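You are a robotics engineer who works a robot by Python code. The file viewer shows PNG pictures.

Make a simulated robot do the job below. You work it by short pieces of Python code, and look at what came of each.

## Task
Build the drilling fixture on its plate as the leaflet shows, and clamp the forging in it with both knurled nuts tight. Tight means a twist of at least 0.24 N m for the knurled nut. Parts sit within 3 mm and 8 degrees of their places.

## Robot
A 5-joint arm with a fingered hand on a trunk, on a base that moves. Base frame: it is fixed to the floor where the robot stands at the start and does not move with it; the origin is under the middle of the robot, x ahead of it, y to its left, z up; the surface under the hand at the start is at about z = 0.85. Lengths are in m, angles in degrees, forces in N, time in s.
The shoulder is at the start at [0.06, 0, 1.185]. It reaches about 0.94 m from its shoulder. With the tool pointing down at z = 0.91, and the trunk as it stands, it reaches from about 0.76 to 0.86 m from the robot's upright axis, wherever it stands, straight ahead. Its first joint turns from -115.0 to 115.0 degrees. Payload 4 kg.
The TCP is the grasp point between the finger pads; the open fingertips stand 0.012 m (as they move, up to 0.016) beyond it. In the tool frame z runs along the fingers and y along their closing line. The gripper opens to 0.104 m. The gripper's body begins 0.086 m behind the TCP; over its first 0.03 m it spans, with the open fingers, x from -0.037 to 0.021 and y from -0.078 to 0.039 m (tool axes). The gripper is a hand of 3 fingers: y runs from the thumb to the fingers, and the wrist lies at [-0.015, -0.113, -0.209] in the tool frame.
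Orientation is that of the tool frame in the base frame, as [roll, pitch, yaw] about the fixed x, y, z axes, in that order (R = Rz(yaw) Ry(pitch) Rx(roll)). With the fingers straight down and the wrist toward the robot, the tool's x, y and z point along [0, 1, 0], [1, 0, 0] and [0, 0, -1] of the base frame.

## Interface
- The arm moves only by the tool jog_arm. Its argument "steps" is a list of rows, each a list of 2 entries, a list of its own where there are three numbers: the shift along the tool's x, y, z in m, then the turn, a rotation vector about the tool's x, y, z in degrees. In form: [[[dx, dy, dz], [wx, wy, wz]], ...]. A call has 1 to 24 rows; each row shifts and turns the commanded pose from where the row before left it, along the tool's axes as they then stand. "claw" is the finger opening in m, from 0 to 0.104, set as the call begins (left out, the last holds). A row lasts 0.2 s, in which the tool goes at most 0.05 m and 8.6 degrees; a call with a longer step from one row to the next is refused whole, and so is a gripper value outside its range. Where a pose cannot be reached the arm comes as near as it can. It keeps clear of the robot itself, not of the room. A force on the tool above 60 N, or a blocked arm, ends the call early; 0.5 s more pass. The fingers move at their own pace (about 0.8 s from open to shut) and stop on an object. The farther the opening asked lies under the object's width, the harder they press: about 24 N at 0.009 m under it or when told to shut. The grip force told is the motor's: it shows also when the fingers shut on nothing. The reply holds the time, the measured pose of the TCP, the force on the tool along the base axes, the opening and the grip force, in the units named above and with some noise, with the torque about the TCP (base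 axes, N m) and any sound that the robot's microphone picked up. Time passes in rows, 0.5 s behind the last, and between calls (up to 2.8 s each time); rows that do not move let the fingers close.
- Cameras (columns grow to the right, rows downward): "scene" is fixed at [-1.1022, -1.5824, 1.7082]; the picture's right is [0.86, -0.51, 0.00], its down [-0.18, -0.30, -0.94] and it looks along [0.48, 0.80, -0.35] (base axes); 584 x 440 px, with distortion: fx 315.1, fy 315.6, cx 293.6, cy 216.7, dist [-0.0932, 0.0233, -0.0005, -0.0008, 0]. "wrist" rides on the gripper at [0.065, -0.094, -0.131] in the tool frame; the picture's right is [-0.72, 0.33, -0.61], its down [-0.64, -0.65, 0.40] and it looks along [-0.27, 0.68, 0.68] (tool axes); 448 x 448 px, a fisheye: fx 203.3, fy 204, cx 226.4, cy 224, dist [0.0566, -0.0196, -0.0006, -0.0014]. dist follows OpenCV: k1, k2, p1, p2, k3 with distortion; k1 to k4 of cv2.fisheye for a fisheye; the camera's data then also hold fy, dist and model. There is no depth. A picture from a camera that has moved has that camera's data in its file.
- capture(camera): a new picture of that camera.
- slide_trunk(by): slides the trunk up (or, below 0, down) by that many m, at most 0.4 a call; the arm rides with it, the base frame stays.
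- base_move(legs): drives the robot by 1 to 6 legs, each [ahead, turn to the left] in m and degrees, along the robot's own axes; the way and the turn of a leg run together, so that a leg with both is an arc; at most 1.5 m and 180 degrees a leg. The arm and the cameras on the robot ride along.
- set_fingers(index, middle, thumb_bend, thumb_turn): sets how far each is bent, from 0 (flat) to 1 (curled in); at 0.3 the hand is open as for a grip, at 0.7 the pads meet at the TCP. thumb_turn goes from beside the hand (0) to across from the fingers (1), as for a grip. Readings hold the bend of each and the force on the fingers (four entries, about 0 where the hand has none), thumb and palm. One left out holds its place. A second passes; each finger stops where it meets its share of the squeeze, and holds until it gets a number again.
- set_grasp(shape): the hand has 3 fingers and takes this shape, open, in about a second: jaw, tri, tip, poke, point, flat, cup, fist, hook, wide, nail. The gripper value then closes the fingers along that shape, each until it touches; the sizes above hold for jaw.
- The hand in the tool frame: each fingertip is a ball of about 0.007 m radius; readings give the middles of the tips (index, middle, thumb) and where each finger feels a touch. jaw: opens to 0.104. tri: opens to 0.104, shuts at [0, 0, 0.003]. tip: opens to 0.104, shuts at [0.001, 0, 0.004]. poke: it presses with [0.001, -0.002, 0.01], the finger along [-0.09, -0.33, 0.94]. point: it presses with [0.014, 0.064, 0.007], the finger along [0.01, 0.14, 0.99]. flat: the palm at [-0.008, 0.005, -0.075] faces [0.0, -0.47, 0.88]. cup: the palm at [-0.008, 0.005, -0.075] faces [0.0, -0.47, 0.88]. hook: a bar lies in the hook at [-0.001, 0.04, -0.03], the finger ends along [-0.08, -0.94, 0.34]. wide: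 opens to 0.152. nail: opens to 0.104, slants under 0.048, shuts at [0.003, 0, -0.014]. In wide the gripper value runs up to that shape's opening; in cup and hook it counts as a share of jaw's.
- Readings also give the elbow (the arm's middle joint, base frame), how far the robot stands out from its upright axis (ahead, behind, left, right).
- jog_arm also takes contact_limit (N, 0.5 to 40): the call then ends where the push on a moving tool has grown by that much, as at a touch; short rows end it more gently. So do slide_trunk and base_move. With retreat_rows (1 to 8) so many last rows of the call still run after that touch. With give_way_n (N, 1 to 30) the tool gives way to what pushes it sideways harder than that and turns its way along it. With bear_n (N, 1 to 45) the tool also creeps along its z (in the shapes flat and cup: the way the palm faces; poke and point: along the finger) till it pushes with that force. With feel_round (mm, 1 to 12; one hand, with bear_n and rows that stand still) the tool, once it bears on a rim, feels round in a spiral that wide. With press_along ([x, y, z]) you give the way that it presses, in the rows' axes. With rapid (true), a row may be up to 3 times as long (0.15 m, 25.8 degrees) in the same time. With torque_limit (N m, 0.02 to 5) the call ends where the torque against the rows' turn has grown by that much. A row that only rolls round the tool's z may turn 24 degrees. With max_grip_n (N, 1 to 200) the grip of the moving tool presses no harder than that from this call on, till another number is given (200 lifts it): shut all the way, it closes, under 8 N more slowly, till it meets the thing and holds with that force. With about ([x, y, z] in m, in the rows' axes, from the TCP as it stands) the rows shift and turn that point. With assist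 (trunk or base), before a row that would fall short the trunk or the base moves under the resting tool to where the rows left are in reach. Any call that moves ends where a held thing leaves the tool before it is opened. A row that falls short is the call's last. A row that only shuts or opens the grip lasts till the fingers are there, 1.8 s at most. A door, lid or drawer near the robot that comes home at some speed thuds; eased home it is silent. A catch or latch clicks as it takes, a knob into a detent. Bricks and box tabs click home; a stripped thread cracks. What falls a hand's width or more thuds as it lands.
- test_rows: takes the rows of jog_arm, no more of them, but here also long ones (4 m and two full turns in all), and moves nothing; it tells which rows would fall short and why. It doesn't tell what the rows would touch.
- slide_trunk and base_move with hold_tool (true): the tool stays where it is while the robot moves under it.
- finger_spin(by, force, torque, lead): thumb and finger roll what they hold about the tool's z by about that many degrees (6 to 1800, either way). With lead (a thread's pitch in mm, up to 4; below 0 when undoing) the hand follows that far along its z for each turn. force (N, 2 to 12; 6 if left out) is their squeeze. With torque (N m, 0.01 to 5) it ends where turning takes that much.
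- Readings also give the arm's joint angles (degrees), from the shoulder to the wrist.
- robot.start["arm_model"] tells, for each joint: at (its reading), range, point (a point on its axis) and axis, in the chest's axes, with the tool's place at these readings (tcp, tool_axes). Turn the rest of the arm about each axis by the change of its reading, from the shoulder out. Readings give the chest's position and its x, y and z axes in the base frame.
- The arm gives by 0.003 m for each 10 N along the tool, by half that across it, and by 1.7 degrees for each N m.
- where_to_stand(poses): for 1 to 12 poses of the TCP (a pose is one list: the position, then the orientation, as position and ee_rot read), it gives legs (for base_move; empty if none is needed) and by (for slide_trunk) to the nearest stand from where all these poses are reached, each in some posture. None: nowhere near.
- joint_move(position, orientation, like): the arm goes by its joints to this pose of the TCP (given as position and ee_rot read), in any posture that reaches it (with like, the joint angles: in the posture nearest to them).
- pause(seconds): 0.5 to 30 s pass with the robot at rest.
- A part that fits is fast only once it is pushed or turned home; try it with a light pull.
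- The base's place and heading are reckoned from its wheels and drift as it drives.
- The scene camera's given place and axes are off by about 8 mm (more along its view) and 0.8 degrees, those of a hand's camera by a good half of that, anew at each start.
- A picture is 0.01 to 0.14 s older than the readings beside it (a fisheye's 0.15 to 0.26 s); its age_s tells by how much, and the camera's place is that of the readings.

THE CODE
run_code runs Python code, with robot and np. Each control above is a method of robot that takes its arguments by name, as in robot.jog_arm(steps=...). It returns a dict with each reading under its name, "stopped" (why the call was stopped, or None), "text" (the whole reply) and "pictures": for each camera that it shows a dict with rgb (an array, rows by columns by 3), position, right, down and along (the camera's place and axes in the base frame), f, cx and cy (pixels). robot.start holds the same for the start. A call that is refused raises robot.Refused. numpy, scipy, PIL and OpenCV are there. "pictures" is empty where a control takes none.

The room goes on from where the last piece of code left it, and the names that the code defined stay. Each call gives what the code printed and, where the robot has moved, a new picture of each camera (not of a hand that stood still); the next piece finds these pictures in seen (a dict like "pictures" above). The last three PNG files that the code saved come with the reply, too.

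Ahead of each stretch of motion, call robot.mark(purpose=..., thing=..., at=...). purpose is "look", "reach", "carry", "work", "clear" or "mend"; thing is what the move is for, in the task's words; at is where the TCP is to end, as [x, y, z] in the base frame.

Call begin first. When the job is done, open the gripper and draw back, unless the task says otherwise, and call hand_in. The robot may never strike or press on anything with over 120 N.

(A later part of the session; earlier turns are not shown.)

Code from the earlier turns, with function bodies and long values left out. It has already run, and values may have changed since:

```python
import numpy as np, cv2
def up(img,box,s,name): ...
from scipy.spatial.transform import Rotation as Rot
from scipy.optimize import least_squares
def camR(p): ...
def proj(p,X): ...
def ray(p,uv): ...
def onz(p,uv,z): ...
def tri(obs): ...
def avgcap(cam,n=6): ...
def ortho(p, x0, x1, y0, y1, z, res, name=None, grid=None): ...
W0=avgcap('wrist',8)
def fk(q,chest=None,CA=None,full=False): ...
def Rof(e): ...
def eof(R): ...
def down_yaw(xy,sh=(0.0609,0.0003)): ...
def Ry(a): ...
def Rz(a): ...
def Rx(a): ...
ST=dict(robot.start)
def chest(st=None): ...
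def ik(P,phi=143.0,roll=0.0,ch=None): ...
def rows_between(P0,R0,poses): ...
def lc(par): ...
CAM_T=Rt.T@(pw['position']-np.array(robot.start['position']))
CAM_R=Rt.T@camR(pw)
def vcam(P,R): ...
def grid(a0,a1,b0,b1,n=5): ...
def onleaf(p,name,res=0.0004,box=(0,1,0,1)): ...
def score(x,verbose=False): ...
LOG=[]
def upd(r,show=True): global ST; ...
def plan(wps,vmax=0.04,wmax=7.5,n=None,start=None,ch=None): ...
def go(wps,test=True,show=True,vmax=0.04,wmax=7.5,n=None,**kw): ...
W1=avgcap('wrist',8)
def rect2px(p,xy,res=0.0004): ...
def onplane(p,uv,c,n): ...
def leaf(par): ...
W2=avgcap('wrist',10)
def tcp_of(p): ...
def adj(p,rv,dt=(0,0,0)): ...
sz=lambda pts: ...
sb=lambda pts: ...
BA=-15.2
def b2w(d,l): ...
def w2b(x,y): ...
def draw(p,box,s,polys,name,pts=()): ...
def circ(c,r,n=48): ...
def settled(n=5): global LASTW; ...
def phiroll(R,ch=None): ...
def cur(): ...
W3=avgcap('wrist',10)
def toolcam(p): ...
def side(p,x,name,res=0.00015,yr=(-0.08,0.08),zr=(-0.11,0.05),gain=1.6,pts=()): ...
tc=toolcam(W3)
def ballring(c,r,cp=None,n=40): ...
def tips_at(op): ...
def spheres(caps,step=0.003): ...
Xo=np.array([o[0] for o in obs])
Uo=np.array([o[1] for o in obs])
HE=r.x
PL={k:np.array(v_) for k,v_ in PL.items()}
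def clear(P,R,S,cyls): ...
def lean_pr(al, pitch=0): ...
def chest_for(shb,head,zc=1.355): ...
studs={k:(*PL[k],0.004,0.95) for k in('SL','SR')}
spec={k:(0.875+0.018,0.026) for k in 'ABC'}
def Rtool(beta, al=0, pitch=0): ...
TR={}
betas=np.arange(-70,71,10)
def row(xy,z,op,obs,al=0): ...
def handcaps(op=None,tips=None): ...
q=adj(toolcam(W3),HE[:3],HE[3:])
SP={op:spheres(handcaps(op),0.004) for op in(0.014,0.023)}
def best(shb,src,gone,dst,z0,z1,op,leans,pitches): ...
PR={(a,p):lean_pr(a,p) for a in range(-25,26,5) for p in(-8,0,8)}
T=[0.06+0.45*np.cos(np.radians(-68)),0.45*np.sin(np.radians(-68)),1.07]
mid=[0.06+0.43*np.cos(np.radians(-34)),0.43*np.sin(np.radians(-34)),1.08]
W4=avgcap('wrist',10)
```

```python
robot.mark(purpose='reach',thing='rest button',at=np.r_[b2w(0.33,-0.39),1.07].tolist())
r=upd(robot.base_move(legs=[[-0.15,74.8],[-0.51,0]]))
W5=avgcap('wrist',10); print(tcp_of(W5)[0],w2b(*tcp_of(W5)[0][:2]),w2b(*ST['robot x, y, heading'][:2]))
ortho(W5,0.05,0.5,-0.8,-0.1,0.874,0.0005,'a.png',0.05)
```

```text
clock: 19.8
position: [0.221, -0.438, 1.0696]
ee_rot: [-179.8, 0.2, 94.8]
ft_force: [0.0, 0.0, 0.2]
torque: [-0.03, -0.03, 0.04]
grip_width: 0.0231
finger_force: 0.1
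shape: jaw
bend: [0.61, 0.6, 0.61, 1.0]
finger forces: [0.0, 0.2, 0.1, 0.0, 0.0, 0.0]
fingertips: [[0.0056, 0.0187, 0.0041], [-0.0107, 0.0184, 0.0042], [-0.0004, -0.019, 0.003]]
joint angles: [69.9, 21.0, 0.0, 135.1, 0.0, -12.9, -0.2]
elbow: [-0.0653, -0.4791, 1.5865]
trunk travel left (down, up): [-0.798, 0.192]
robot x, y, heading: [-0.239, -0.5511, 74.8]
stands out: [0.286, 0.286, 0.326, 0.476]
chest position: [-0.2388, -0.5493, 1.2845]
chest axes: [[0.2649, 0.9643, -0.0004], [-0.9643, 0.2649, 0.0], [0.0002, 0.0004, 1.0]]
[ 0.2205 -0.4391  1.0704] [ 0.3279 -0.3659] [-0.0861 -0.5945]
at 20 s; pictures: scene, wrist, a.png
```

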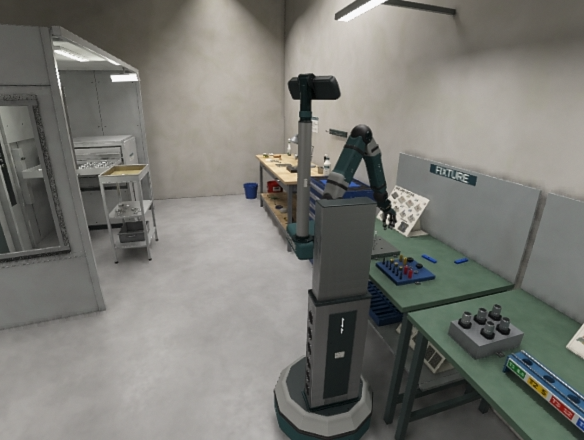

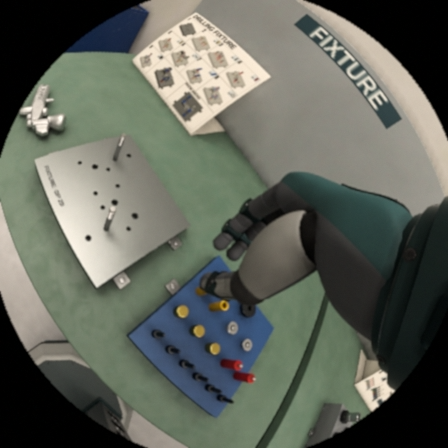

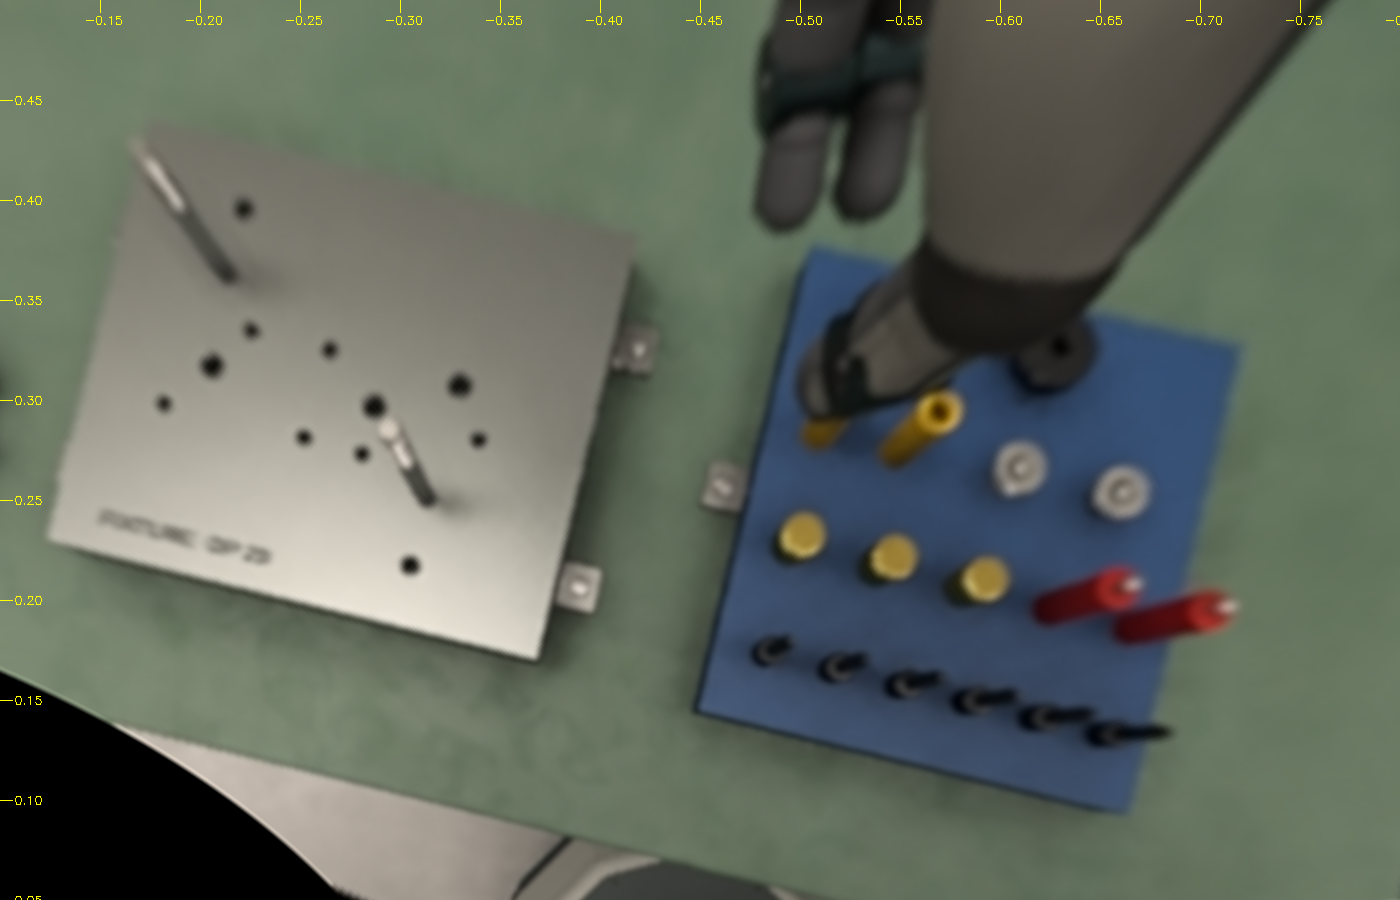

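```python
def hecam(p,he=None,stand=(0,0,0),dp=None):
    """true camera of picture p; stand: x,y,yaw that takes that stand's base frame to the map frame"""
    he=HE if he is None else he; P,R=tcp_of(p)
    if dp is not None: P=P+dp[3:]; R=Rot.from_rotvec(dp[:3]).as_matrix()@R
    Z=Rz(stand[2]); P=Z@P+np.array([stand[0],stand[1],0]); R=Z@R
    q=dict(p); q['position']=P+R@(CAM_T+he[3:6]); M=R@Rot.from_rotvec(he[:3]).as_matrix()@CAM_R
    q['right'],q['down'],q['along']=M[:,0],M[:,1],M[:,2]; return q
def patch(c,X,half,res=0.0002):
    g=np.arange(-half,half+res/2,res); B,A=np.meshgrid(-g,-g)
    P=np.c_[X[0]+A.ravel(),X[1]+B.ravel(),np.full(A.size,X[2])]; uv=proj(c,P).astype(np.float32)
    return cv2.remap(c['rgbf'],uv[:,0].reshape(A.shape),uv[:,1].reshape(A.shape),cv2.INTER_CUBIC),A,B
def darkblob(c,X,rad,it=4):
    X=np.array(X,float)
    for i in range(it):
        im,A,B=patch(c,X,rad+0.005); g=im.mean(2); rr=np.hypot(A,B); ring=(rr>rad+0.003)&(rr<rad+0.005)
        M=np.c_[np.ones(ring.sum()),A[ring],B[ring]]; co=np.linalg.lstsq(M,g[ring],rcond=None)[0]; bg=co[0]+co[1]*A+co[2]*B
        d=np.clip(1-g/bg,0,1)*(rr<rad+0.0035); mx=d.max(); wgt=np.clip((d/mx-0.2)/0.3,0,1)
        X[0]+=(wgt*A).sum()/wgt.sum(); X[1]+=(wgt*B).sum()/wgt.sum()
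    return X,2*np.sqrt((d>mx/2).sum()*0.0002**2/np.pi),mx
HR_={k:(0.005 if k in 'ABC' else 0.0042 if k[0]=='H' else 0.0033) for k in PL if k[0]!='S'}
o5=dict(HL=(244,208),A=(212,365),B=(374,406),C=(460,385),P1=(164,404),P2=(251,330),P3=(330,350),P4=(304,437),P5=(362,454),P6=(478,440),HR=(410,565))
HE0=HE.copy(); OBS=[]  # (view, landmark, uv)
VIEWS={'W0':(W0,0),'W3':(W3,0),'W4':(W4,0),'W5':(W5,1)}
for k,(a,b) in o5.items():
    X,dia,mx=darkblob(W5,(0.5-b*0.0005,-0.1-a*0.0005,0.874),HR_[k]); OBS.append(('W5',k,proj(W5,X)[0])); print(k,X,round(dia*1000,1),round(mx,2))
for k in HR_:
    if k in('C',): continue
    X,dia,mx=darkblob(W0,(*PL[k],0.875),HR_[k]); OBS.append(('W0',k,proj(W0,X)[0]))
ortho(W3,0.15,0.46,-0.47,-0.12,0.874,0.0004,'a.png',0.02); ortho(W4,0.15,0.46,-0.47,-0.12,0.874,0.0004,'b.png',0.02)
up(W5['rgb'],(120,250,285,425),6.5,'c.png')
```

```text
HL [ 0.3956 -0.2217  0.874 ] 8.0 0.76
A [ 0.3171 -0.206   0.874 ] 9.8 0.92
B [ 0.2967 -0.2871  0.874 ] 10.4 0.91
C [ 0.3073 -0.3298  0.874 ] 10.2 0.88
P1 [ 0.2983 -0.1818  0.874 ] 6.5 0.76
P2 [ 0.3348 -0.2255  0.874 ] 6.6 0.74
P3 [ 0.3252 -0.2647  0.874 ] 6.7 0.79
P4 [ 0.2814 -0.2519  0.874 ] 6.5 0.86
P5 [ 0.2732 -0.2808  0.874 ] 6.5 0.86
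P6 [ 0.2802 -0.3391  0.874 ] 6.6 0.83
HR [ 0.2175 -0.305   0.874 ] 8.4 0.93
at 20 s; pictures: a.png, b.png, c.png
```

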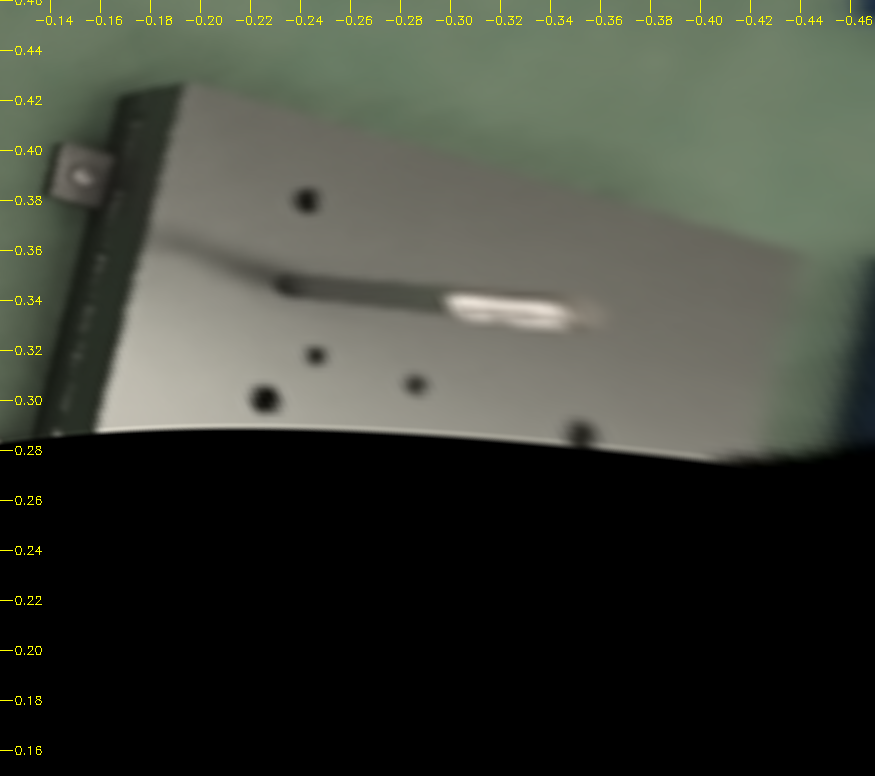

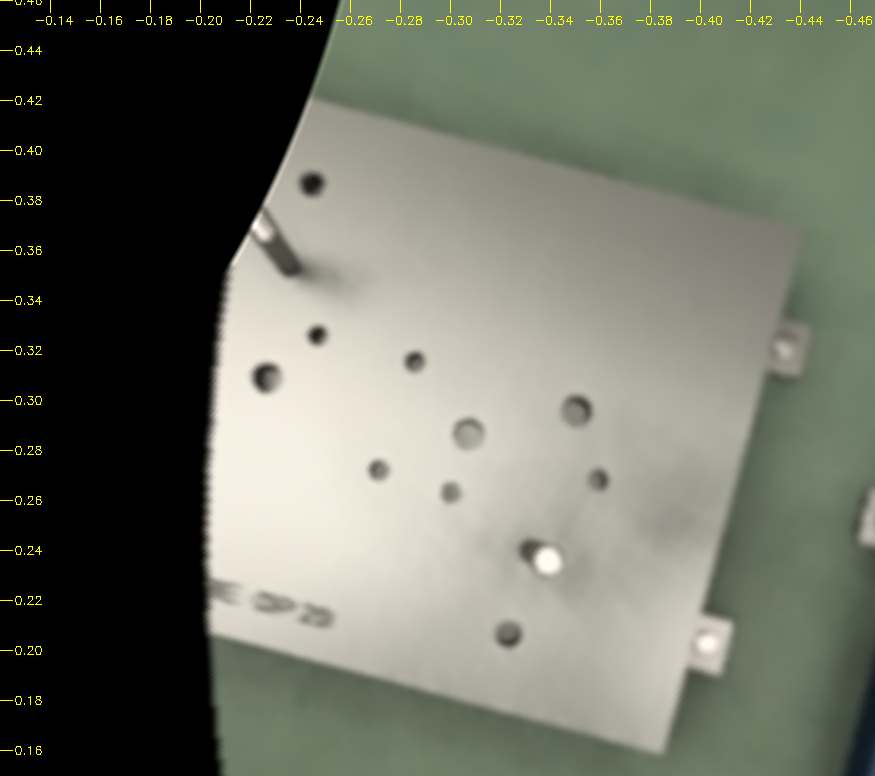

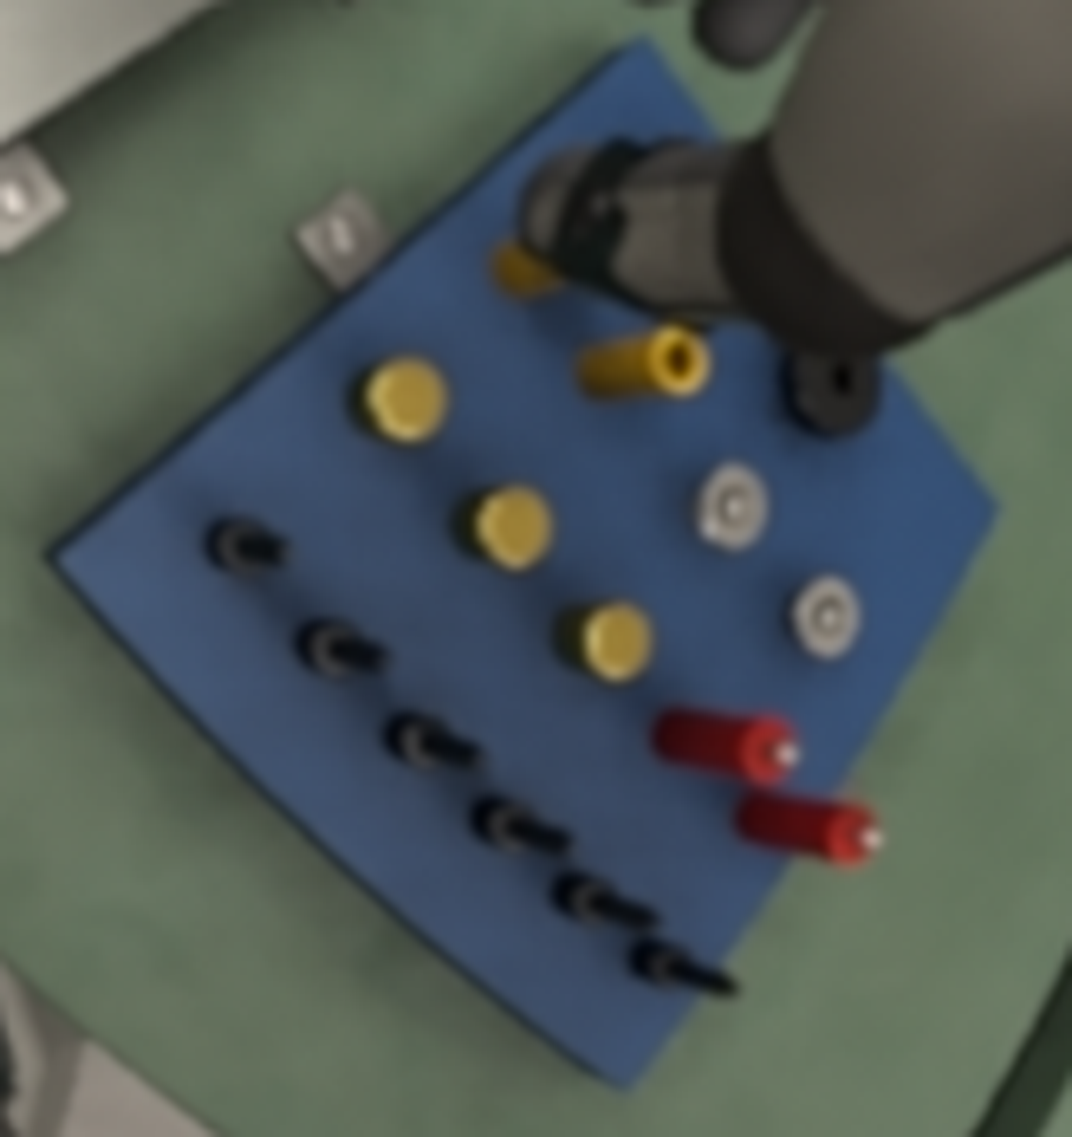

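```python
from scipy.optimize import minimize
from scipy.ndimage import map_coordinates
def ringfit(c,X,rad,sign=1,ch=None,search=0.003,dl=0.0012,arc=None,fitr=False):
    """centre of a level circle: sign=+1 dark inside, -1 bright inside; ch = channel weights"""
    X=np.array(X,float); res=0.0002; half=rad+search+dl+0.003
    im,A,B=patch(c,X,half,res); g=im.mean(2) if ch is None else im@np.array(ch,np.float32)
    t=np.linspace(0,2*np.pi,48,endpoint=False) if arc is None else np.radians(np.linspace(arc[0],arc[1],48))
    def S(a,b): return map_coordinates(g,[(A[0,0]-a)/res,(B[0,0]-b)/res],order=1,mode='nearest')
    def f(x):
        r_=x[2] if fitr else rad
        d=sign*(S(x[0]+(r_+dl)*np.cos(t),x[1]+(r_+dl)*np.sin(t))-S(x[0]+(r_-dl)*np.cos(t),x[1]+(r_-dl)*np.sin(t)))
        return -np.mean(np.sign(d)*np.sqrt(np.abs(d)+1)-np.sign(d))
    gs=np.arange(-search,search+1e-9,0.0005); b=min(((f([a,b,rad]),a,b) for a in gs for b in gs))
    x0=np.array([b[1],b[2]]+([rad] if fitr else [])); r=minimize(f,x0,method='Nelder-Mead',options=dict(initial_simplex=np.r_[[x0],x0+np.eye(len(x0))*0.0004],xatol=1e-5,fatol=1e-4))
    X[:2]+=r.x[:2]; return X,-r.fun,(r.x[2] if fitr else rad)
HR_={k:(0.0053 if k in 'ABC' else 0.0044 if k[0]=='H' else 0.0035) for k in PL if k[0]!='S'}
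OBS=[]
def addobs(vn,k,X,rad,c=None,**kw):
    c=c or VIEWS[vn][0]; Y,s_,r_=ringfit(c,X,rad,**kw); OBS.append((vn,k,proj(c,Y)[0],0.2)); return Y,s_,r_
for k,(a,b) in o5.items(): addobs('W5',k,(0.5-b*0.0005,-0.1-a*0.0005,0.874),HR_[k])
for k in HR_:
    if k!='C': addobs('W0',k,(*PL[k],0.875),HR_[k],dl=0.002)
for k,(a,b) in dict(HL=(312,184),P2=(317,335),A=(266,377),P3=(414,361),B=(469,433),C=(576,411),P4=(378,470),P5=(450,492),P6=(598,480),HR=(509,634)).items():
    print(k,addobs('W4',k,(0.46-b*.0004,-0.12-a*.0004,0.874),HR_[k],search=0.001,fitr=True))
for k,(a,b) in dict(HL=(306,201),P2=(316,356),P3=(415,385),A=(265,399)).items(): addobs('W3',k,(0.46-b*.0004,-0.12-a*.0004,0.874),HR_[k])
def man(vn,k,X,sig=0.5): OBS.append((vn,k,proj(VIEWS[vn][0],X)[0],sig))
f5=lambda a,b:(0.5-b*0.0005,-0.1-a*0.0005,0.874); f4=lambda a,b:(0.75-b*.0006,-0.3-a*.0006,0.872); f0=lambda a,b:(0.6-b*.0008,0.15-a*.0008,0.875); f4b=lambda a,b:(0.46-b*.0004,-0.12-a*.0004,0.874)
YEL=(1,1,-2)
for k,ab in dict(r0=(802,535),r1=(894,557),r2=(986,580)).items(): print(k,addobs('W5',k,f5(*ab),0.0112,sign=-1,ch=YEL,fitr=True))
for k,ab in dict(r0=(376,900),r1=(452,920)).items(): print(k,addobs('W4',k,f4(*ab),0.0112,sign=-1,ch=(1,1,1),fitr=True))
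for k,ab in dict(r0=(846,485),r1=(901,501),r2=(956,516)).items(): man('W0',k,f0(*ab),0.3)
for k,ab in dict(s1=(940,411),w0=(1020,468),w1=(1122,492),n1=(1060,346),h0=(1132,585),h1=(1229,607),tBL=(697,711),tBR=(1127,815),tTR=(1243,346),tTL=(811,244),cBL=(48,541),cBR=(538,660),cTR=(637,237),SRt=(388,429)).items(): man('W5',k,f5(*ab))
for k,ab in dict(s0=(430,797),s1=(503,818),n0=(455,719),n1=(594,749),tTR=(736,737),tTL=(380,644)).items(): man('W4',k,f4(*ab))
for k,ab in dict(cBR=(664,754),cTR=(803,233),SRt=(548,560)).items(): man('W4',k,f4b(*ab))
for k,ab in dict(s0=(892,417),s1=(945,432),w0=(975,444),w1=(1035,460),n0=(903,354),n1=(1005,375),h1=(1122,563),tBR=(1032,650),tTR=(1110,362),cBL=(363,465),cBR=(668,548),cTL=(434,205),SRt=(654,469),SLt=(511,302)).items(): man('W0',k,f0(*ab))
man('W3','cTL',f4b(186,82))
FT=[(Xo[i],Uo[i]) for i in range(6)]
def zgroup(k): return 'zp' if k in HR_ or k[0]=='c' else 'zS' if k[0]=='S' else 'z'+k[0]
def BA_(verbose=True,ftsig=0.7,extra=None):
    global HE,LM,STANDS,DP,ZG
    ks=sorted({o[1] for o in OBS}); zs=sorted({zgroup(k) for k in ks}); vs=list(VIEWS); sts=sorted({v_[1] for v_ in VIEWS.values()}-{1})
    byv={v_:[o for o in OBS if o[0]==v_] for v_ in vs}
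    for k in ks:
        if k not in LM:
            o=[o for o in OBS if o[1]==k][0]; LM[k]=onz(hecam(VIEWS[o[0]][0],HE,STANDS[VIEWS[o[0]][1]]),o[2],ZG.get(zgroup(k),0.89))[0]
    x0=np.r_[HE,np.ravel([STANDS[s_] for s_ in sts]),[ZG.get(z,0.89) for z in zs],np.ravel([LM[k][:2] for k in ks]),np.ravel([DP.get(v_,np.zeros(6)) for v_ in vs])]
    def un(x):
        i=6; S_={1:np.zeros(3)}
        for s_ in sts: S_[s_]=x[i:i+3]; i+=3
        Z=dict(zip(zs,x[i:i+len(zs)])); i+=len(zs); L={k:np.r_[x[i+2*j:i+2*j+2],Z[zgroup(k)]] for j,k in enumerate(ks)}; i+=2*len(ks)
        return x[:6],S_,Z,L,{v_:x[i+6*j:i+6*j+6] for j,v_ in enumerate(vs)}
    def res(x):
        he,S_,Z,L,D=un(x); out=[he[:3]/np.radians(.45),he[3:]/.0045]
        out.append(((proj(hecam(tc,he),[f[0] for f in FT])-[f[1] for f in FT])/ftsig).ravel())
        for v_ in vs:
            c=hecam(VIEWS[v_][0],he,S_[VIEWS[v_][1]],D[v_]); o=byv[v_]
            if o: out.append(((proj(c,[L[a[1]] for a in o])-[a[2] for a in o])/np.array([a[3] for a in o])[:,None]).ravel())
            out+=[D[v_][:3]/np.radians(.08),D[v_][3:]/.0004]
        out.append([(Z[z]-0.89)/.1 for z in zs])
        if extra: out.append(extra(he,Z,L))
        return np.concatenate(out)
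    r=least_squares(res,x0,loss='soft_l1',f_scale=2,x_scale='jac'); HE,STANDS,ZG,LM,DP=un(r.x); sd=np.sqrt(np.diag(np.linalg.pinv(r.jac.T@r.jac)))
    if verbose:
        print('cost',r.cost,len(r.fun),'HE',np.degrees(HE[:3]),HE[3:]*1e3,'sd',np.degrees(sd[:3]),sd[3:6]*1e3); print(STANDS,{k:round(float(z),4) for k,z in ZG.items()},sd[6+3*len(sts):6+3*len(sts)+len(zs)])
        for v_ in vs:
            c=hecam(VIEWS[v_][0],HE,STANDS[VIEWS[v_][1]],DP[v_]); e=[np.linalg.norm(proj(c,LM[a[1]])[0]-a[2]) for a in byv[v_]]
            if e: print(v_,len(e),'rms %.2f max %.2f'%(np.sqrt(np.mean(np.square(e))),max(e)),byv[v_][int(np.argmax(e))][1],np.degrees(DP[v_][:3]).round(2),(DP[v_][3:]*1e3).round(1))
LM={}; STANDS={0:np.array([0.0,0.015,1.4]),1:np.zeros(3)}; DP={}; ZG={'zp':0.874}
BA_(); print({k:v_.round(4).tolist() for k,v_ in LM.items()})
```

```text
HL (array([ 0.3865, -0.2447,  0.874 ]), np.float64(8.330288887023926), np.float64(0.004318064704274019))
P2 (array([ 0.3261, -0.2466,  0.874 ]), np.float64(9.657487869262695), np.float64(0.0032090080689399707))
A (array([ 0.3091, -0.2265,  0.874 ]), np.float64(8.940787315368652), np.float64(0.005650618532756361))
P3 (array([ 0.3154, -0.2858,  0.874 ]), np.float64(8.362991333007812), np.float64(0.0038576666997564932))
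B (array([ 0.2866, -0.3072,  0.874 ]), np.float64(6.277918338775635), np.float64(0.006486839852742858))
C (array([ 0.2958, -0.3505,  0.874 ]), np.float64(6.537136554718018), np.float64(0.006210670376562112))
P4 (array([ 0.2722, -0.2711,  0.874 ]), np.float64(8.057591438293457), np.float64(0.0038778961471189278))
P5 (array([ 0.2631, -0.3001,  0.874 ]), np.float64(6.8155903816223145), np.float64(0.003996473084809597))
P6 (array([ 0.2681, -0.3593,  0.874 ]), np.float64(6.277807712554932), np.float64(0.004006184225240892))
HR (array([ 0.2063, -0.3233,  0.874 ]), np.float64(7.007081985473633), np.float64(0.0051793501600670006))
r0 (array([ 0.2323, -0.5012,  0.874 ]), np.float64(8.058785438537598), np.float64(0.010930120271699316))
r1 (array([ 0.2216, -0.5469,  0.874 ]), np.float64(7.876567363739014), np.float64(0.010875620537326738))
r2 (array([ 0.2107, -0.5926,  0.874 ]), np.float64(7.536674976348877), np.float64(0.010794453921870912))
r0 (array([ 0.2103, -0.5253,  0.872 ]), np.float64(14.228371620178223), np.float64(0.010569425660857276))
r1 (array([ 0.1981, -0.571 ,  0.872 ]), np.float64(13.316290855407715), np.float64(0.010575641744959643))
cost 44.8174177806703 212 HE [ 0.2084  0.3369 -0.2956] [-6.8456  1.892   2.1042] sd [0.1347 0.1117 0.1357] [0.5172 0.742  0.9869]
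{1: array([0., 0., 0.]), 0: array([0.007 , 0.0114, 1.4225])} {'zS': 0.942, 'zh': 0.9167, 'zn': 0.8854, 'zp': 0.8723, 'zr': 0.885, 'zs': 0.906, 'zt': 0.8672, 'zw': 0.8788} [0.0019 0.0038 0.0028 0.0016 0.0019 0.0025 0.0027 0.0029]
W0 27 rms 0.27 max 0.69 cTL [ 0.02  0.66 -0.05] [-1.8  0.2  0.1]
W3 5 rms 0.42 max 0.62 cTL [ 0.01 -0.11  0.07] [ 0.5 -0.2 -0.1]
W4 21 rms 0.17 max 0.40 cBR [-0.02 -0.04 -0.  ] [ 0.3 -0.1 -0. ]
W5 28 rms 0.16 max 0.29 cBR [ 0.04 -0.    0.  ] [-0. -0. -0.]
{'A': [0.3173, -0.2098, 0.8723], 'B': [0.2971, -0.2909, 0.8723], 'C': [0.3076, -0.3337, 0.8723], 'HL': [0.3957, -0.2251, 0.8723], 'HR': [0.2177, -0.3095, 0.8723], 'P1': [0.2984, -0.1858, 0.8723], 'P2': [0.335, -0.2293, 0.8723], 'P3': [0.3253, -0.2686, 0.8723], 'P4': [0.2818, -0.2557, 0.8723], 'P5': [0.2736, -0.2847, 0.8723], 'P6': [0.2805, -0.3432, 0.8723], 'SLt': [0.3633, -0.2173, 0.942], 'SRt': [0.2518, -0.3173, 0.942], 'cBL': [0.2299, -0.1274, 0.8723], 'cBR': [0.1714, -0.3733, 0.8723], 'cTL': [0.4412, -0.1765, 0.8723], 'cTR': [0.3813, -0.422, 0.8723], 'h0': [0.1979, -0.6301, 0.9167], 'h1': [0.1886, -0.6715, 0.9167], 'n0': [0.3334, -0.5419, 0.8854], 'n1': [0.3191, -0.6214, 0.8854], 'r0': [0.2294, -0.5003, 0.885], 'r1': [0.2192, -0.5438, 0.885], 'r2': [0.2088, -0.5874, 0.885], 's0': [0.2873, -0.5136, 0.906], 's1': [0.2775, -0.5531, 0.906], 'tBL': [0.1462, -0.4539, 0.8672], 'tBR': [0.095, -0.6713, 0.8672], 'tTL': [0.3817, -0.5103, 0.8672], 'tTR': [0.331, -0.7262, 0.8672], 'w0': [0.2641, -0.6076, 0.8788], 'w1': [0.2526, -0.6567, 0.8788]}
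at 20 s; pictures: none, as the robot has not moved
```

```python
for i in range(4):
    p=robot.capture(camera='wrist')['pictures']['wrist']; P,R=tcp_of(p); print(P,eof(R),p['age_s'])
for i in range(4):
    r=robot.pause(seconds=0.5); p=robot.capture(camera='wrist')['pictures']['wrist']; P,R=tcp_of(p)
    Pf,Rf=fk(r['joint angles'],np.array(r['chest position']),r['chest axes'])
    print(r['clock'],r['position'],r['ee_rot'],r['joint angles'],'cap',P,eof(R).round(2),'fk',Pf,eof(Rf).round(2),r['ft_force'])
```

```text
[ 0.2205 -0.4391  1.0704] [-179.5992    0.1933   94.9825] 0.23
[ 0.2205 -0.4391  1.0704] [-179.5992    0.1933   94.9825] 0.23
[ 0.2205 -0.4391  1.0704] [-179.5992    0.1933   94.9825] 0.23
[ 0.2205 -0.4391  1.0704] [-179.5992    0.1933   94.9825] 0.23
20.3 [0.2209, -0.4384, 1.0698] [-179.8, 0.2, 94.8] [69.9, 21.0, 0.0, 135.0, 0.0, -12.9, -0.2] cap [ 0.2204 -0.4395  1.0706] [-179.61    0.17   95.  ] fk [ 0.2227 -0.439   1.0697] [-179.89    0.12   94.93] [-0.3, -0.5, 0.4]
20.8 [0.2209, -0.4384, 1.0698] [-179.8, 0.2, 94.8] [69.9, 21.0, 0.0, 135.0, 0.0, -12.9, -0.2] cap [ 0.2204 -0.4396  1.0706] [-179.61    0.18   94.99] fk [ 0.2227 -0.439   1.0697] [-179.89    0.12   94.92] [-0.2, 0.1, -0.4]
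21.4 [0.2209, -0.4384, 1.0698] [-179.8, 0.2, 94.8] [69.9, 21.0, 0.0, 135.0, 0.0, -12.9, -0.2] cap [ 0.2204 -0.4396  1.0706] [-179.61    0.18   94.99] fk [ 0.2227 -0.439   1.0697] [-179.89    0.12   94.92] [0.5, 1.0, 1.2]
21.9 [0.2209, -0.4384, 1.0698] [-179.8, 0.2, 94.8] [69.9, 21.0, 0.0, 135.0, 0.0, -12.9, -0.2] cap [ 0.2204 -0.4395  1.0706] [-179.6     0.18   94.99] fk [ 0.2227 -0.439   1.0697] [-179.89    0.12   94.92] [0.6, 0.4, 0.1]
at 22 s; pictures: scene, wrist
```

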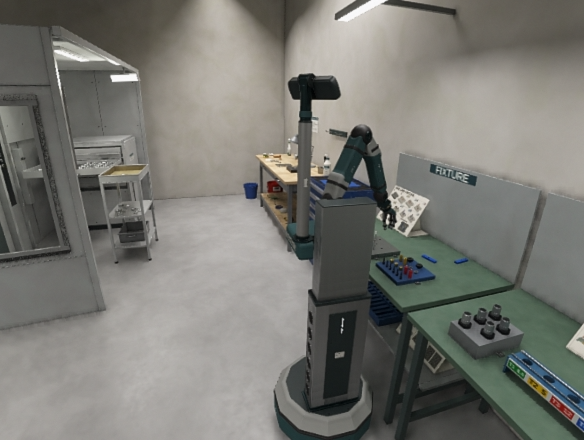

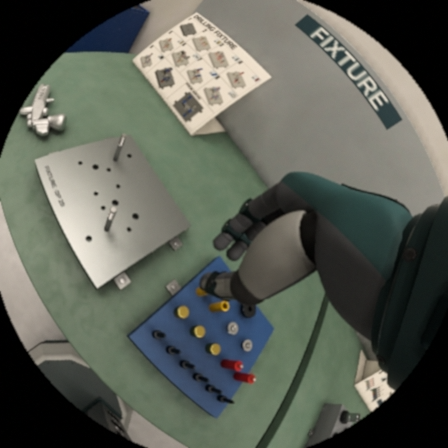

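```python
RD={'W0':robot.start,'W1':LOG[0],'W2':LOG[1],'W3':LOG[2],'W4':LOG[4],'W5':LOG[5]}
for vn,p in dict(W0=W0,W1=W1,W2=W2,W3=W3,W4=W4,W5=W5).items():
    r=RD[vn]; P=np.array(r['position']); R=Rof(r['ee_rot']); Pf,Rf=fk(r['joint angles'],np.array(r['chest position']),r['chest axes'])
    print(vn,r['joint angles'],'cam in reading',(R.T@(p['position']-P)*1e3).round(1),np.degrees(Rot.from_matrix(R.T@camR(p)@CAM_R.T).as_rotvec()).round(2),
      'cam in fk',(Rf.T@(p['position']-Pf)*1e3).round(1),np.degrees(Rot.from_matrix(Rf.T@camR(p)@CAM_R.T).as_rotvec()).round(2),'read-fk',(Rf.T@(P-Pf)*1e3).round(1),np.degrees(Rot.from_matrix(Rf.T@R).as_rotvec()).round(2))
```

```text
W0 [33.7, -17.8, 0.0, 131.3, 0.0, 29.5, 0.5] cam in reading [  65.8  -93.9 -131.3] [-0. -0.  0.] cam in fk [  65.2  -94.8 -129.7] [0.09 0.   0.1 ] read-fk [-0.7 -1.2  1.8] [0.09 0.   0.1 ]
W1 [9.2, 28.9, 0.0, 111.3, 0.0, -28.2, -68.6] cam in reading [  66.2  -94.8 -131.7] [ 0.04  0.04 -0.1 ] cam in fk [  65.6  -94.8 -131.3] [ 0.03 -0.07 -0.11] read-fk [-0.8 -0.1  0.3] [-0.01 -0.11 -0.  ]
W2 [12.8, 52.2, 0.0, 117.6, 0.0, -89.0, -48.5] cam in reading [  64.3  -93.4 -133.1] [ 0.13 -0.2  -0.12] cam in fk [  64.8  -94.  -133.1] [ 0.13 -0.14 -0.05] read-fk [ 0.6 -0.7  0.1] [0.   0.06 0.06]
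W3 [2.3, 13.8, 0.0, 142.0, 0.0, -13.2, -0.2] cam in reading [  67.7  -92.7 -131.1] [ 0.12 -0.07  0.12] cam in fk [  66.5  -94.3 -131.3] [ 0.22 -0.05  0.08] read-fk [-1.1 -1.9  0. ] [ 0.1   0.02 -0.04]
W4 [69.8, 21.0, 0.0, 135.0, 0.0, -12.9, 0.4] cam in reading [  64.9  -94.8 -131.3] [ 0.09 -0.03 -0.03] cam in fk [  65.3  -94.4 -130.7] [ 0.18 -0.07 -0.05] read-fk [0.3 0.2 0.8] [ 0.08 -0.04 -0.02]
W5 [69.9, 21.0, 0.0, 135.1, 0.0, -12.9, -0.2] cam in reading [  64.4  -94.3 -132.4] [ 0.2   0.01 -0.18] cam in fk [  66.4  -94.4 -132.8] [ 0.18 -0.05 -0.08] read-fk [ 1.7 -0.2 -0.5] [-0.02 -0.06  0.1 ]
at 22 s; pictures: none, as the robot has not moved
```

```python
PRI={'W0':(0.6,0.003)}
def BA_(verbose=True,ftsig=0.7,extra=None):
    global HE,LM,STANDS,DP,ZG
    ks=sorted({o[1] for o in OBS}); zs=sorted({zgroup(k) for k in ks}); vs=list(VIEWS); sts=sorted({v_[1] for v_ in VIEWS.values()}-{1})
    byv={v_:[o for o in OBS if o[0]==v_] for v_ in vs}
    for k in ks:
        if k not in LM:
            o=[o for o in OBS if o[1]==k][0]; LM[k]=onz(hecam(VIEWS[o[0]][0],HE,STANDS[VIEWS[o[0]][1]]),o[2],ZG.get(zgroup(k),0.89))[0]
    x0=np.r_[HE,np.ravel([STANDS[s_] for s_ in sts]),[ZG.get(z,0.89) for z in zs],np.ravel([LM[k][:2] for k in ks]),np.ravel([DP.get(v_,np.zeros(6)) for v_ in vs])]
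    def un(x):
        i=6; S_={1:np.zeros(3)}
        for s_ in sts: S_[s_]=x[i:i+3]; i+=3
        Z=dict(zip(zs,x[i:i+len(zs)])); i+=len(zs); L={k:np.r_[x[i+2*j:i+2*j+2],Z[zgroup(k)]] for j,k in enumerate(ks)}; i+=2*len(ks)
        return x[:6],S_,Z,L,{v_:x[i+6*j:i+6*j+6] for j,v_ in enumerate(vs)}
    cache={}
    def res(x):
        he,S_,Z,L,D=un(x); out=[he[:3]/np.radians(.45),he[3:]/.0045]
        out.append(((proj(hecam(tc,he),[f[0] for f in FT])-[f[1] for f in FT])/ftsig).ravel())
        for v_ in vs:
            key=(v_,he.tobytes(),S_[VIEWS[v_][1]].tobytes(),D[v_].tobytes())
            if key not in cache: cache[key]=hecam(VIEWS[v_][0],he,S_[VIEWS[v_][1]],D[v_])
            c=cache[key]; o=byv[v_]
            if o: out.append(((proj(c,[L[a[1]] for a in o])-[a[2] for a in o])/np.array([a[3] for a in o])[:,None]).ravel())
            sa,sp=PRI.get(v_,(0.12,0.0008)); out+=[D[v_][:3]/np.radians(sa),D[v_][3:]/sp]
        out.append([(Z[z]-0.89)/.1 for z in zs])
        if extra: out.append(extra(he,Z,L))
        return np.concatenate(out)
    r=least_squares(res,x0,loss='soft_l1',f_scale=2,x_scale='jac',max_nfev=25); HE,STANDS,ZG,L,DP=un(r.x); LM.update(L); sd=np.sqrt(np.diag(np.linalg.pinv(r.jac.T@r.jac)))
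    if verbose:
        print('cost',r.cost,len(r.fun),'HE',np.degrees(HE[:3]),HE[3:]*1e3,'sd',np.degrees(sd[:3]),sd[3:6]*1e3); print(STANDS,{k:round(float(z),4) for k,z in ZG.items()},sd[6+3*len(sts):6+3*len(sts)+len(zs)])
        for v_ in vs:
            c=hecam(VIEWS[v_][0],HE,STANDS[VIEWS[v_][1]],DP[v_]); e=[np.linalg.norm(proj(c,LM[a[1]])[0]-a[2]) for a in byv[v_]]
            if e: print(v_,len(e),'rms %.2f max %.2f'%(np.sqrt(np.mean(np.square(e))),max(e)),byv[v_][int(np.argmax(e))][1],np.degrees(DP[v_][:3]).round(2),(DP[v_][3:]*1e3).round(1))
BA_()
def vc(vn): return hecam(VIEWS[vn][0],HE,STANDS[VIEWS[vn][1]],DP[vn])
c5=vc('W5'); z6=lambda a,b:np.array([a,b])/6.5+[119.5,249.5]
print('pin collars',onz(c5,[z6(232,545),z6(324,648),z6(412,742),z6(497,824),z6(578,898),z6(654,962)],ZG['zt']+0.005))
print('pin5 tip',[onz(c5,z6(738,990),z) for z in(0.9,0.905,0.91)])
for k in('SLt','SRt','r0','r1','r2','s0','s1','h0','h1'): print(k,LM[k])
print(onz(c5,proj(W5,f5(229,274)),ZG['zp']),onz(c5,proj(W5,f5(429,499)),ZG['zp']))
```

```text
cost 19.9059563622609 212 HE [-0.07    0.4002 -0.3324] [-7.2653  1.5716  3.012 ] sd [0.1558 0.1521 0.165 ] [0.6297 0.7325 0.9936]
{1: array([0., 0., 0.]), 0: array([0.0092, 0.0131, 1.3454])} {'zS': 0.9401, 'zh': 0.9156, 'zn': 0.8845, 'zp': 0.8702, 'zr': 0.8834, 'zs': 0.9048, 'zt': 0.866, 'zw': 0.8774} [0.0021 0.004  0.003  0.0019 0.0021 0.0026 0.003  0.0031]
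W0 27 rms 0.20 max 0.46 cTL [-0.02  0.39  0.01] [-4.8  2.1  2.4]
W3 5 rms 0.29 max 0.41 cTL [ 0.03 -0.11  0.01] [ 0.2 -0.2 -0.3]
W4 21 rms 0.17 max 0.46 cBR [ 0.04 -0.02  0.02] [0.1 0.1 0.2]
W5 28 rms 0.15 max 0.39 cBR [-0.02  0.05  0.  ] [-0.  -0.  -0.1]
pin collars [[ 0.1762 -0.4868  0.871 ]
 [ 0.1681 -0.521   0.871 ]
 [ 0.1596 -0.5547  0.871 ]
 [ 0.1519 -0.5881  0.871 ]
 [ 0.144  -0.6216  0.871 ]
 [ 0.1364 -0.6549  0.871 ]]
pin5 tip [array([[ 0.1373, -0.6617,  0.9   ]]), array([[ 0.1371, -0.6571,  0.905 ]]), array([[ 0.1368, -0.6525,  0.91  ]])]
SLt [ 0.3649 -0.2164  0.9401]
SRt [ 0.2533 -0.3168  0.9401]
r0 [ 0.2309 -0.5008  0.8834]
r1 [ 0.2206 -0.5445  0.8834]
r2 [ 0.2102 -0.5882  0.8834]
s0 [ 0.289  -0.5141  0.9048]
s1 [ 0.2791 -0.5537  0.9048]
h0 [ 0.1991 -0.6306  0.9156]
h1 [ 0.1898 -0.6721  0.9156]
[[ 0.3656 -0.217   0.8702]] [[ 0.2528 -0.3183  0.8702]]
at 22 s; pictures: none, as the robot has not moved
```

```python
pc=onz(c5,[z6(232,545),z6(324,648),z6(412,742),z6(497,824),z6(578,898),z6(654,962)],ZG['zt']+0.005)
PINS={'p%d'%i:pc[i][:2] for i in range(6)}
GONE=set(); PLACED={}
def obstacles(skip=()):
    o={}
    for k,xy in PINS.items(): o[k]=(*xy,0.0035,ZG['zt']+0.042); o[k+'c']=(*xy,0.006,ZG['zt']+0.008)
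    for k,r_,z in[('r0',.0102,ZG['zr']),('r1',.0102,ZG['zr']),('r2',.0102,ZG['zr']),('s0',.0085,ZG['zs']),('s1',.0085,ZG['zs']),('h0',.009,ZG['zh']-.003),('h1',.009,ZG['zh']-.003),('w0',.012,ZG['zw']),('w1',.012,ZG['zw']),('n0',.018,ZG['zn']),('n1',.018,ZG['zn']),('SLt',.004,ZG['zS']),('SRt',.004,ZG['zS'])]:
        o[k]=(*LM[k][:2],r_,z)
    for k,(r_,h_) in PLACED.items(): o[k]=(*LM[k][:2],r_,ZG['zp']+h_)
    return {k:v_ for k,v_ in o.items() if k not in GONE and k not in skip and not(k[0]=='p' and (k[:2] in GONE or k[:2] in skip))}
def pose_for(X,G_,al=0,pi=0):
    """TCP pose that puts tool point G_ on X"""
    pr=lean_pr(al,pi); P=np.array(X,float)
    for i in range(4): q,R,ok=ik(P,*pr); P=X-R@G_
    return P,R,pr,q
GR=np.array([-0.0026,0.001,0.0036])
S28=spheres(handcaps(0.027),0.003)
for al in(-20,-15,-10,0,10):
  for pi in(0,):
    out=[]
    for k,sk in[('r0',[]),('r1',['r0']),('r2',['r0','r1']),('r2',[]),('r1',['r2'])]:
        P,R,pr,q=pose_for(LM[k]-[0,0,0.006],GR,al,pi); c=clear(P,R,S28,obstacles([k]+sk)); out.append('%s %.0f %s'%(k,c[0]*1e3,c[1]))
    for k in 'ABC':
        P,R,pr,q=pose_for(LM[k]+[0,0,0.0115],GR,al,pi); c=clear(P,R,S28,obstacles()); out.append('%s %.0f %s'%(k,c[0]*1e3,c[1]))
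    print(al,pi,' | '.join(out))
```

```text
-20 0 r0 6 p0 | r1 9 p1 | r2 11 p3 | r2 10 r1 | r1 6 r0 | A 21 SLt | B 2 SRt | C 1 SRt
-15 0 r0 8 p0 | r1 9 s1 | r2 13 p3 | r2 13 p3 | r1 9 s1 | A 19 SLt | B 3 SRt | C 6 SRt
-10 0 r0 9 s0 | r1 3 s1 | r2 11 w0 | r2 11 w0 | r1 3 s1 | A 17 SLt | B 5 SRt | C 9 SRt
0 0 r0 0 s0 | r1 1 s1 | r2 10 w0 | r2 10 w0 | r1 1 s1 | A 6 SLt | B 7 SRt | C 12 SRt
10 0 r0 7 s0 | r1 7 s1 | r2 14 w0 | r2 14 w0 | r1 7 s1 | A -10 SLt | B 7 SRt | C 12 SRt
at 22 s; pictures: none, as the robot has not moved
```

```python
def cur():
    P,R=settled(1); P=(P+np.array(ST['position']))/2; R=(Rot.from_matrix([R,Rof(ST['ee_rot'])]).mean()).as_matrix(); return (P,R)+phiroll(R)
P,R,pr,q=pose_for(LM['r2']-[0,0,0.006],GR); print(P,q)
robot.mark(purpose='reach',thing='rest button',at=P.tolist())
r=go([np.r_[P+[0,0,0.055],pr]],claw=0.028)
W6=avgcap('wrist',10); VIEWS['W6']=(W6,1); DP['W6']=np.zeros(6); c=vc('W6'); print(tcp_of(W6)[0])
draw(c,(0,60,340,420),3.5,[],'a.png',[(np.array(list(LM.values())),(255,0,255))])
ortho(c,0.08,0.40,-0.72,-0.42,ZG['zt'],0.0003,'b.png',0.02)
```

```text
[ 0.2099 -0.5854  0.881 ] [ 88.8165  55.5429   0.     125.9537   0.     -38.5021  -0.0012]
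clock: 23.8
position: [0.2129, -0.587, 0.9345]
ee_rot: [179.8, 0.1, 75.8]
ft_force: [-0.8, -0.6, 0.1]
torque: [-0.01, 0.02, -0.03]
grip_width: 0.0267
finger_force: 0.1
shape: jaw
bend: [0.59, 0.59, 0.6, 1.0]
finger forces: [0.1, 0.1, 0.0, 0.0, 0.0, 0.1]
fingertips: [[0.0052, 0.0209, 0.0036], [-0.0115, 0.0209, 0.0038], [0.0001, -0.022, 0.003]]
joint angles: [88.9, 45.8, 0.0, 130.2, 0.0, -33.3, -0.1]
elbow: [0.0382, -0.5581, 1.4945]
joints allow a turn about the tool's z of: [0.0, 0.0]
trunk travel left (down, up): [-0.798, 0.192]
robot x, y, heading: [-0.239, -0.5511, 74.9]
stands out: [0.286, 0.286, 0.326, 0.504]
chest position: [-0.2384, -0.549, 1.2845]
chest axes: [[0.2645, 0.9644, 0.0], [-0.9644, 0.2645, -0.0001], [-0.0001, 0.0, 1.0]]
[ 0.211  -0.5872  0.9344]
at 24 s; pictures: scene, wrist, a.png, b.png
```

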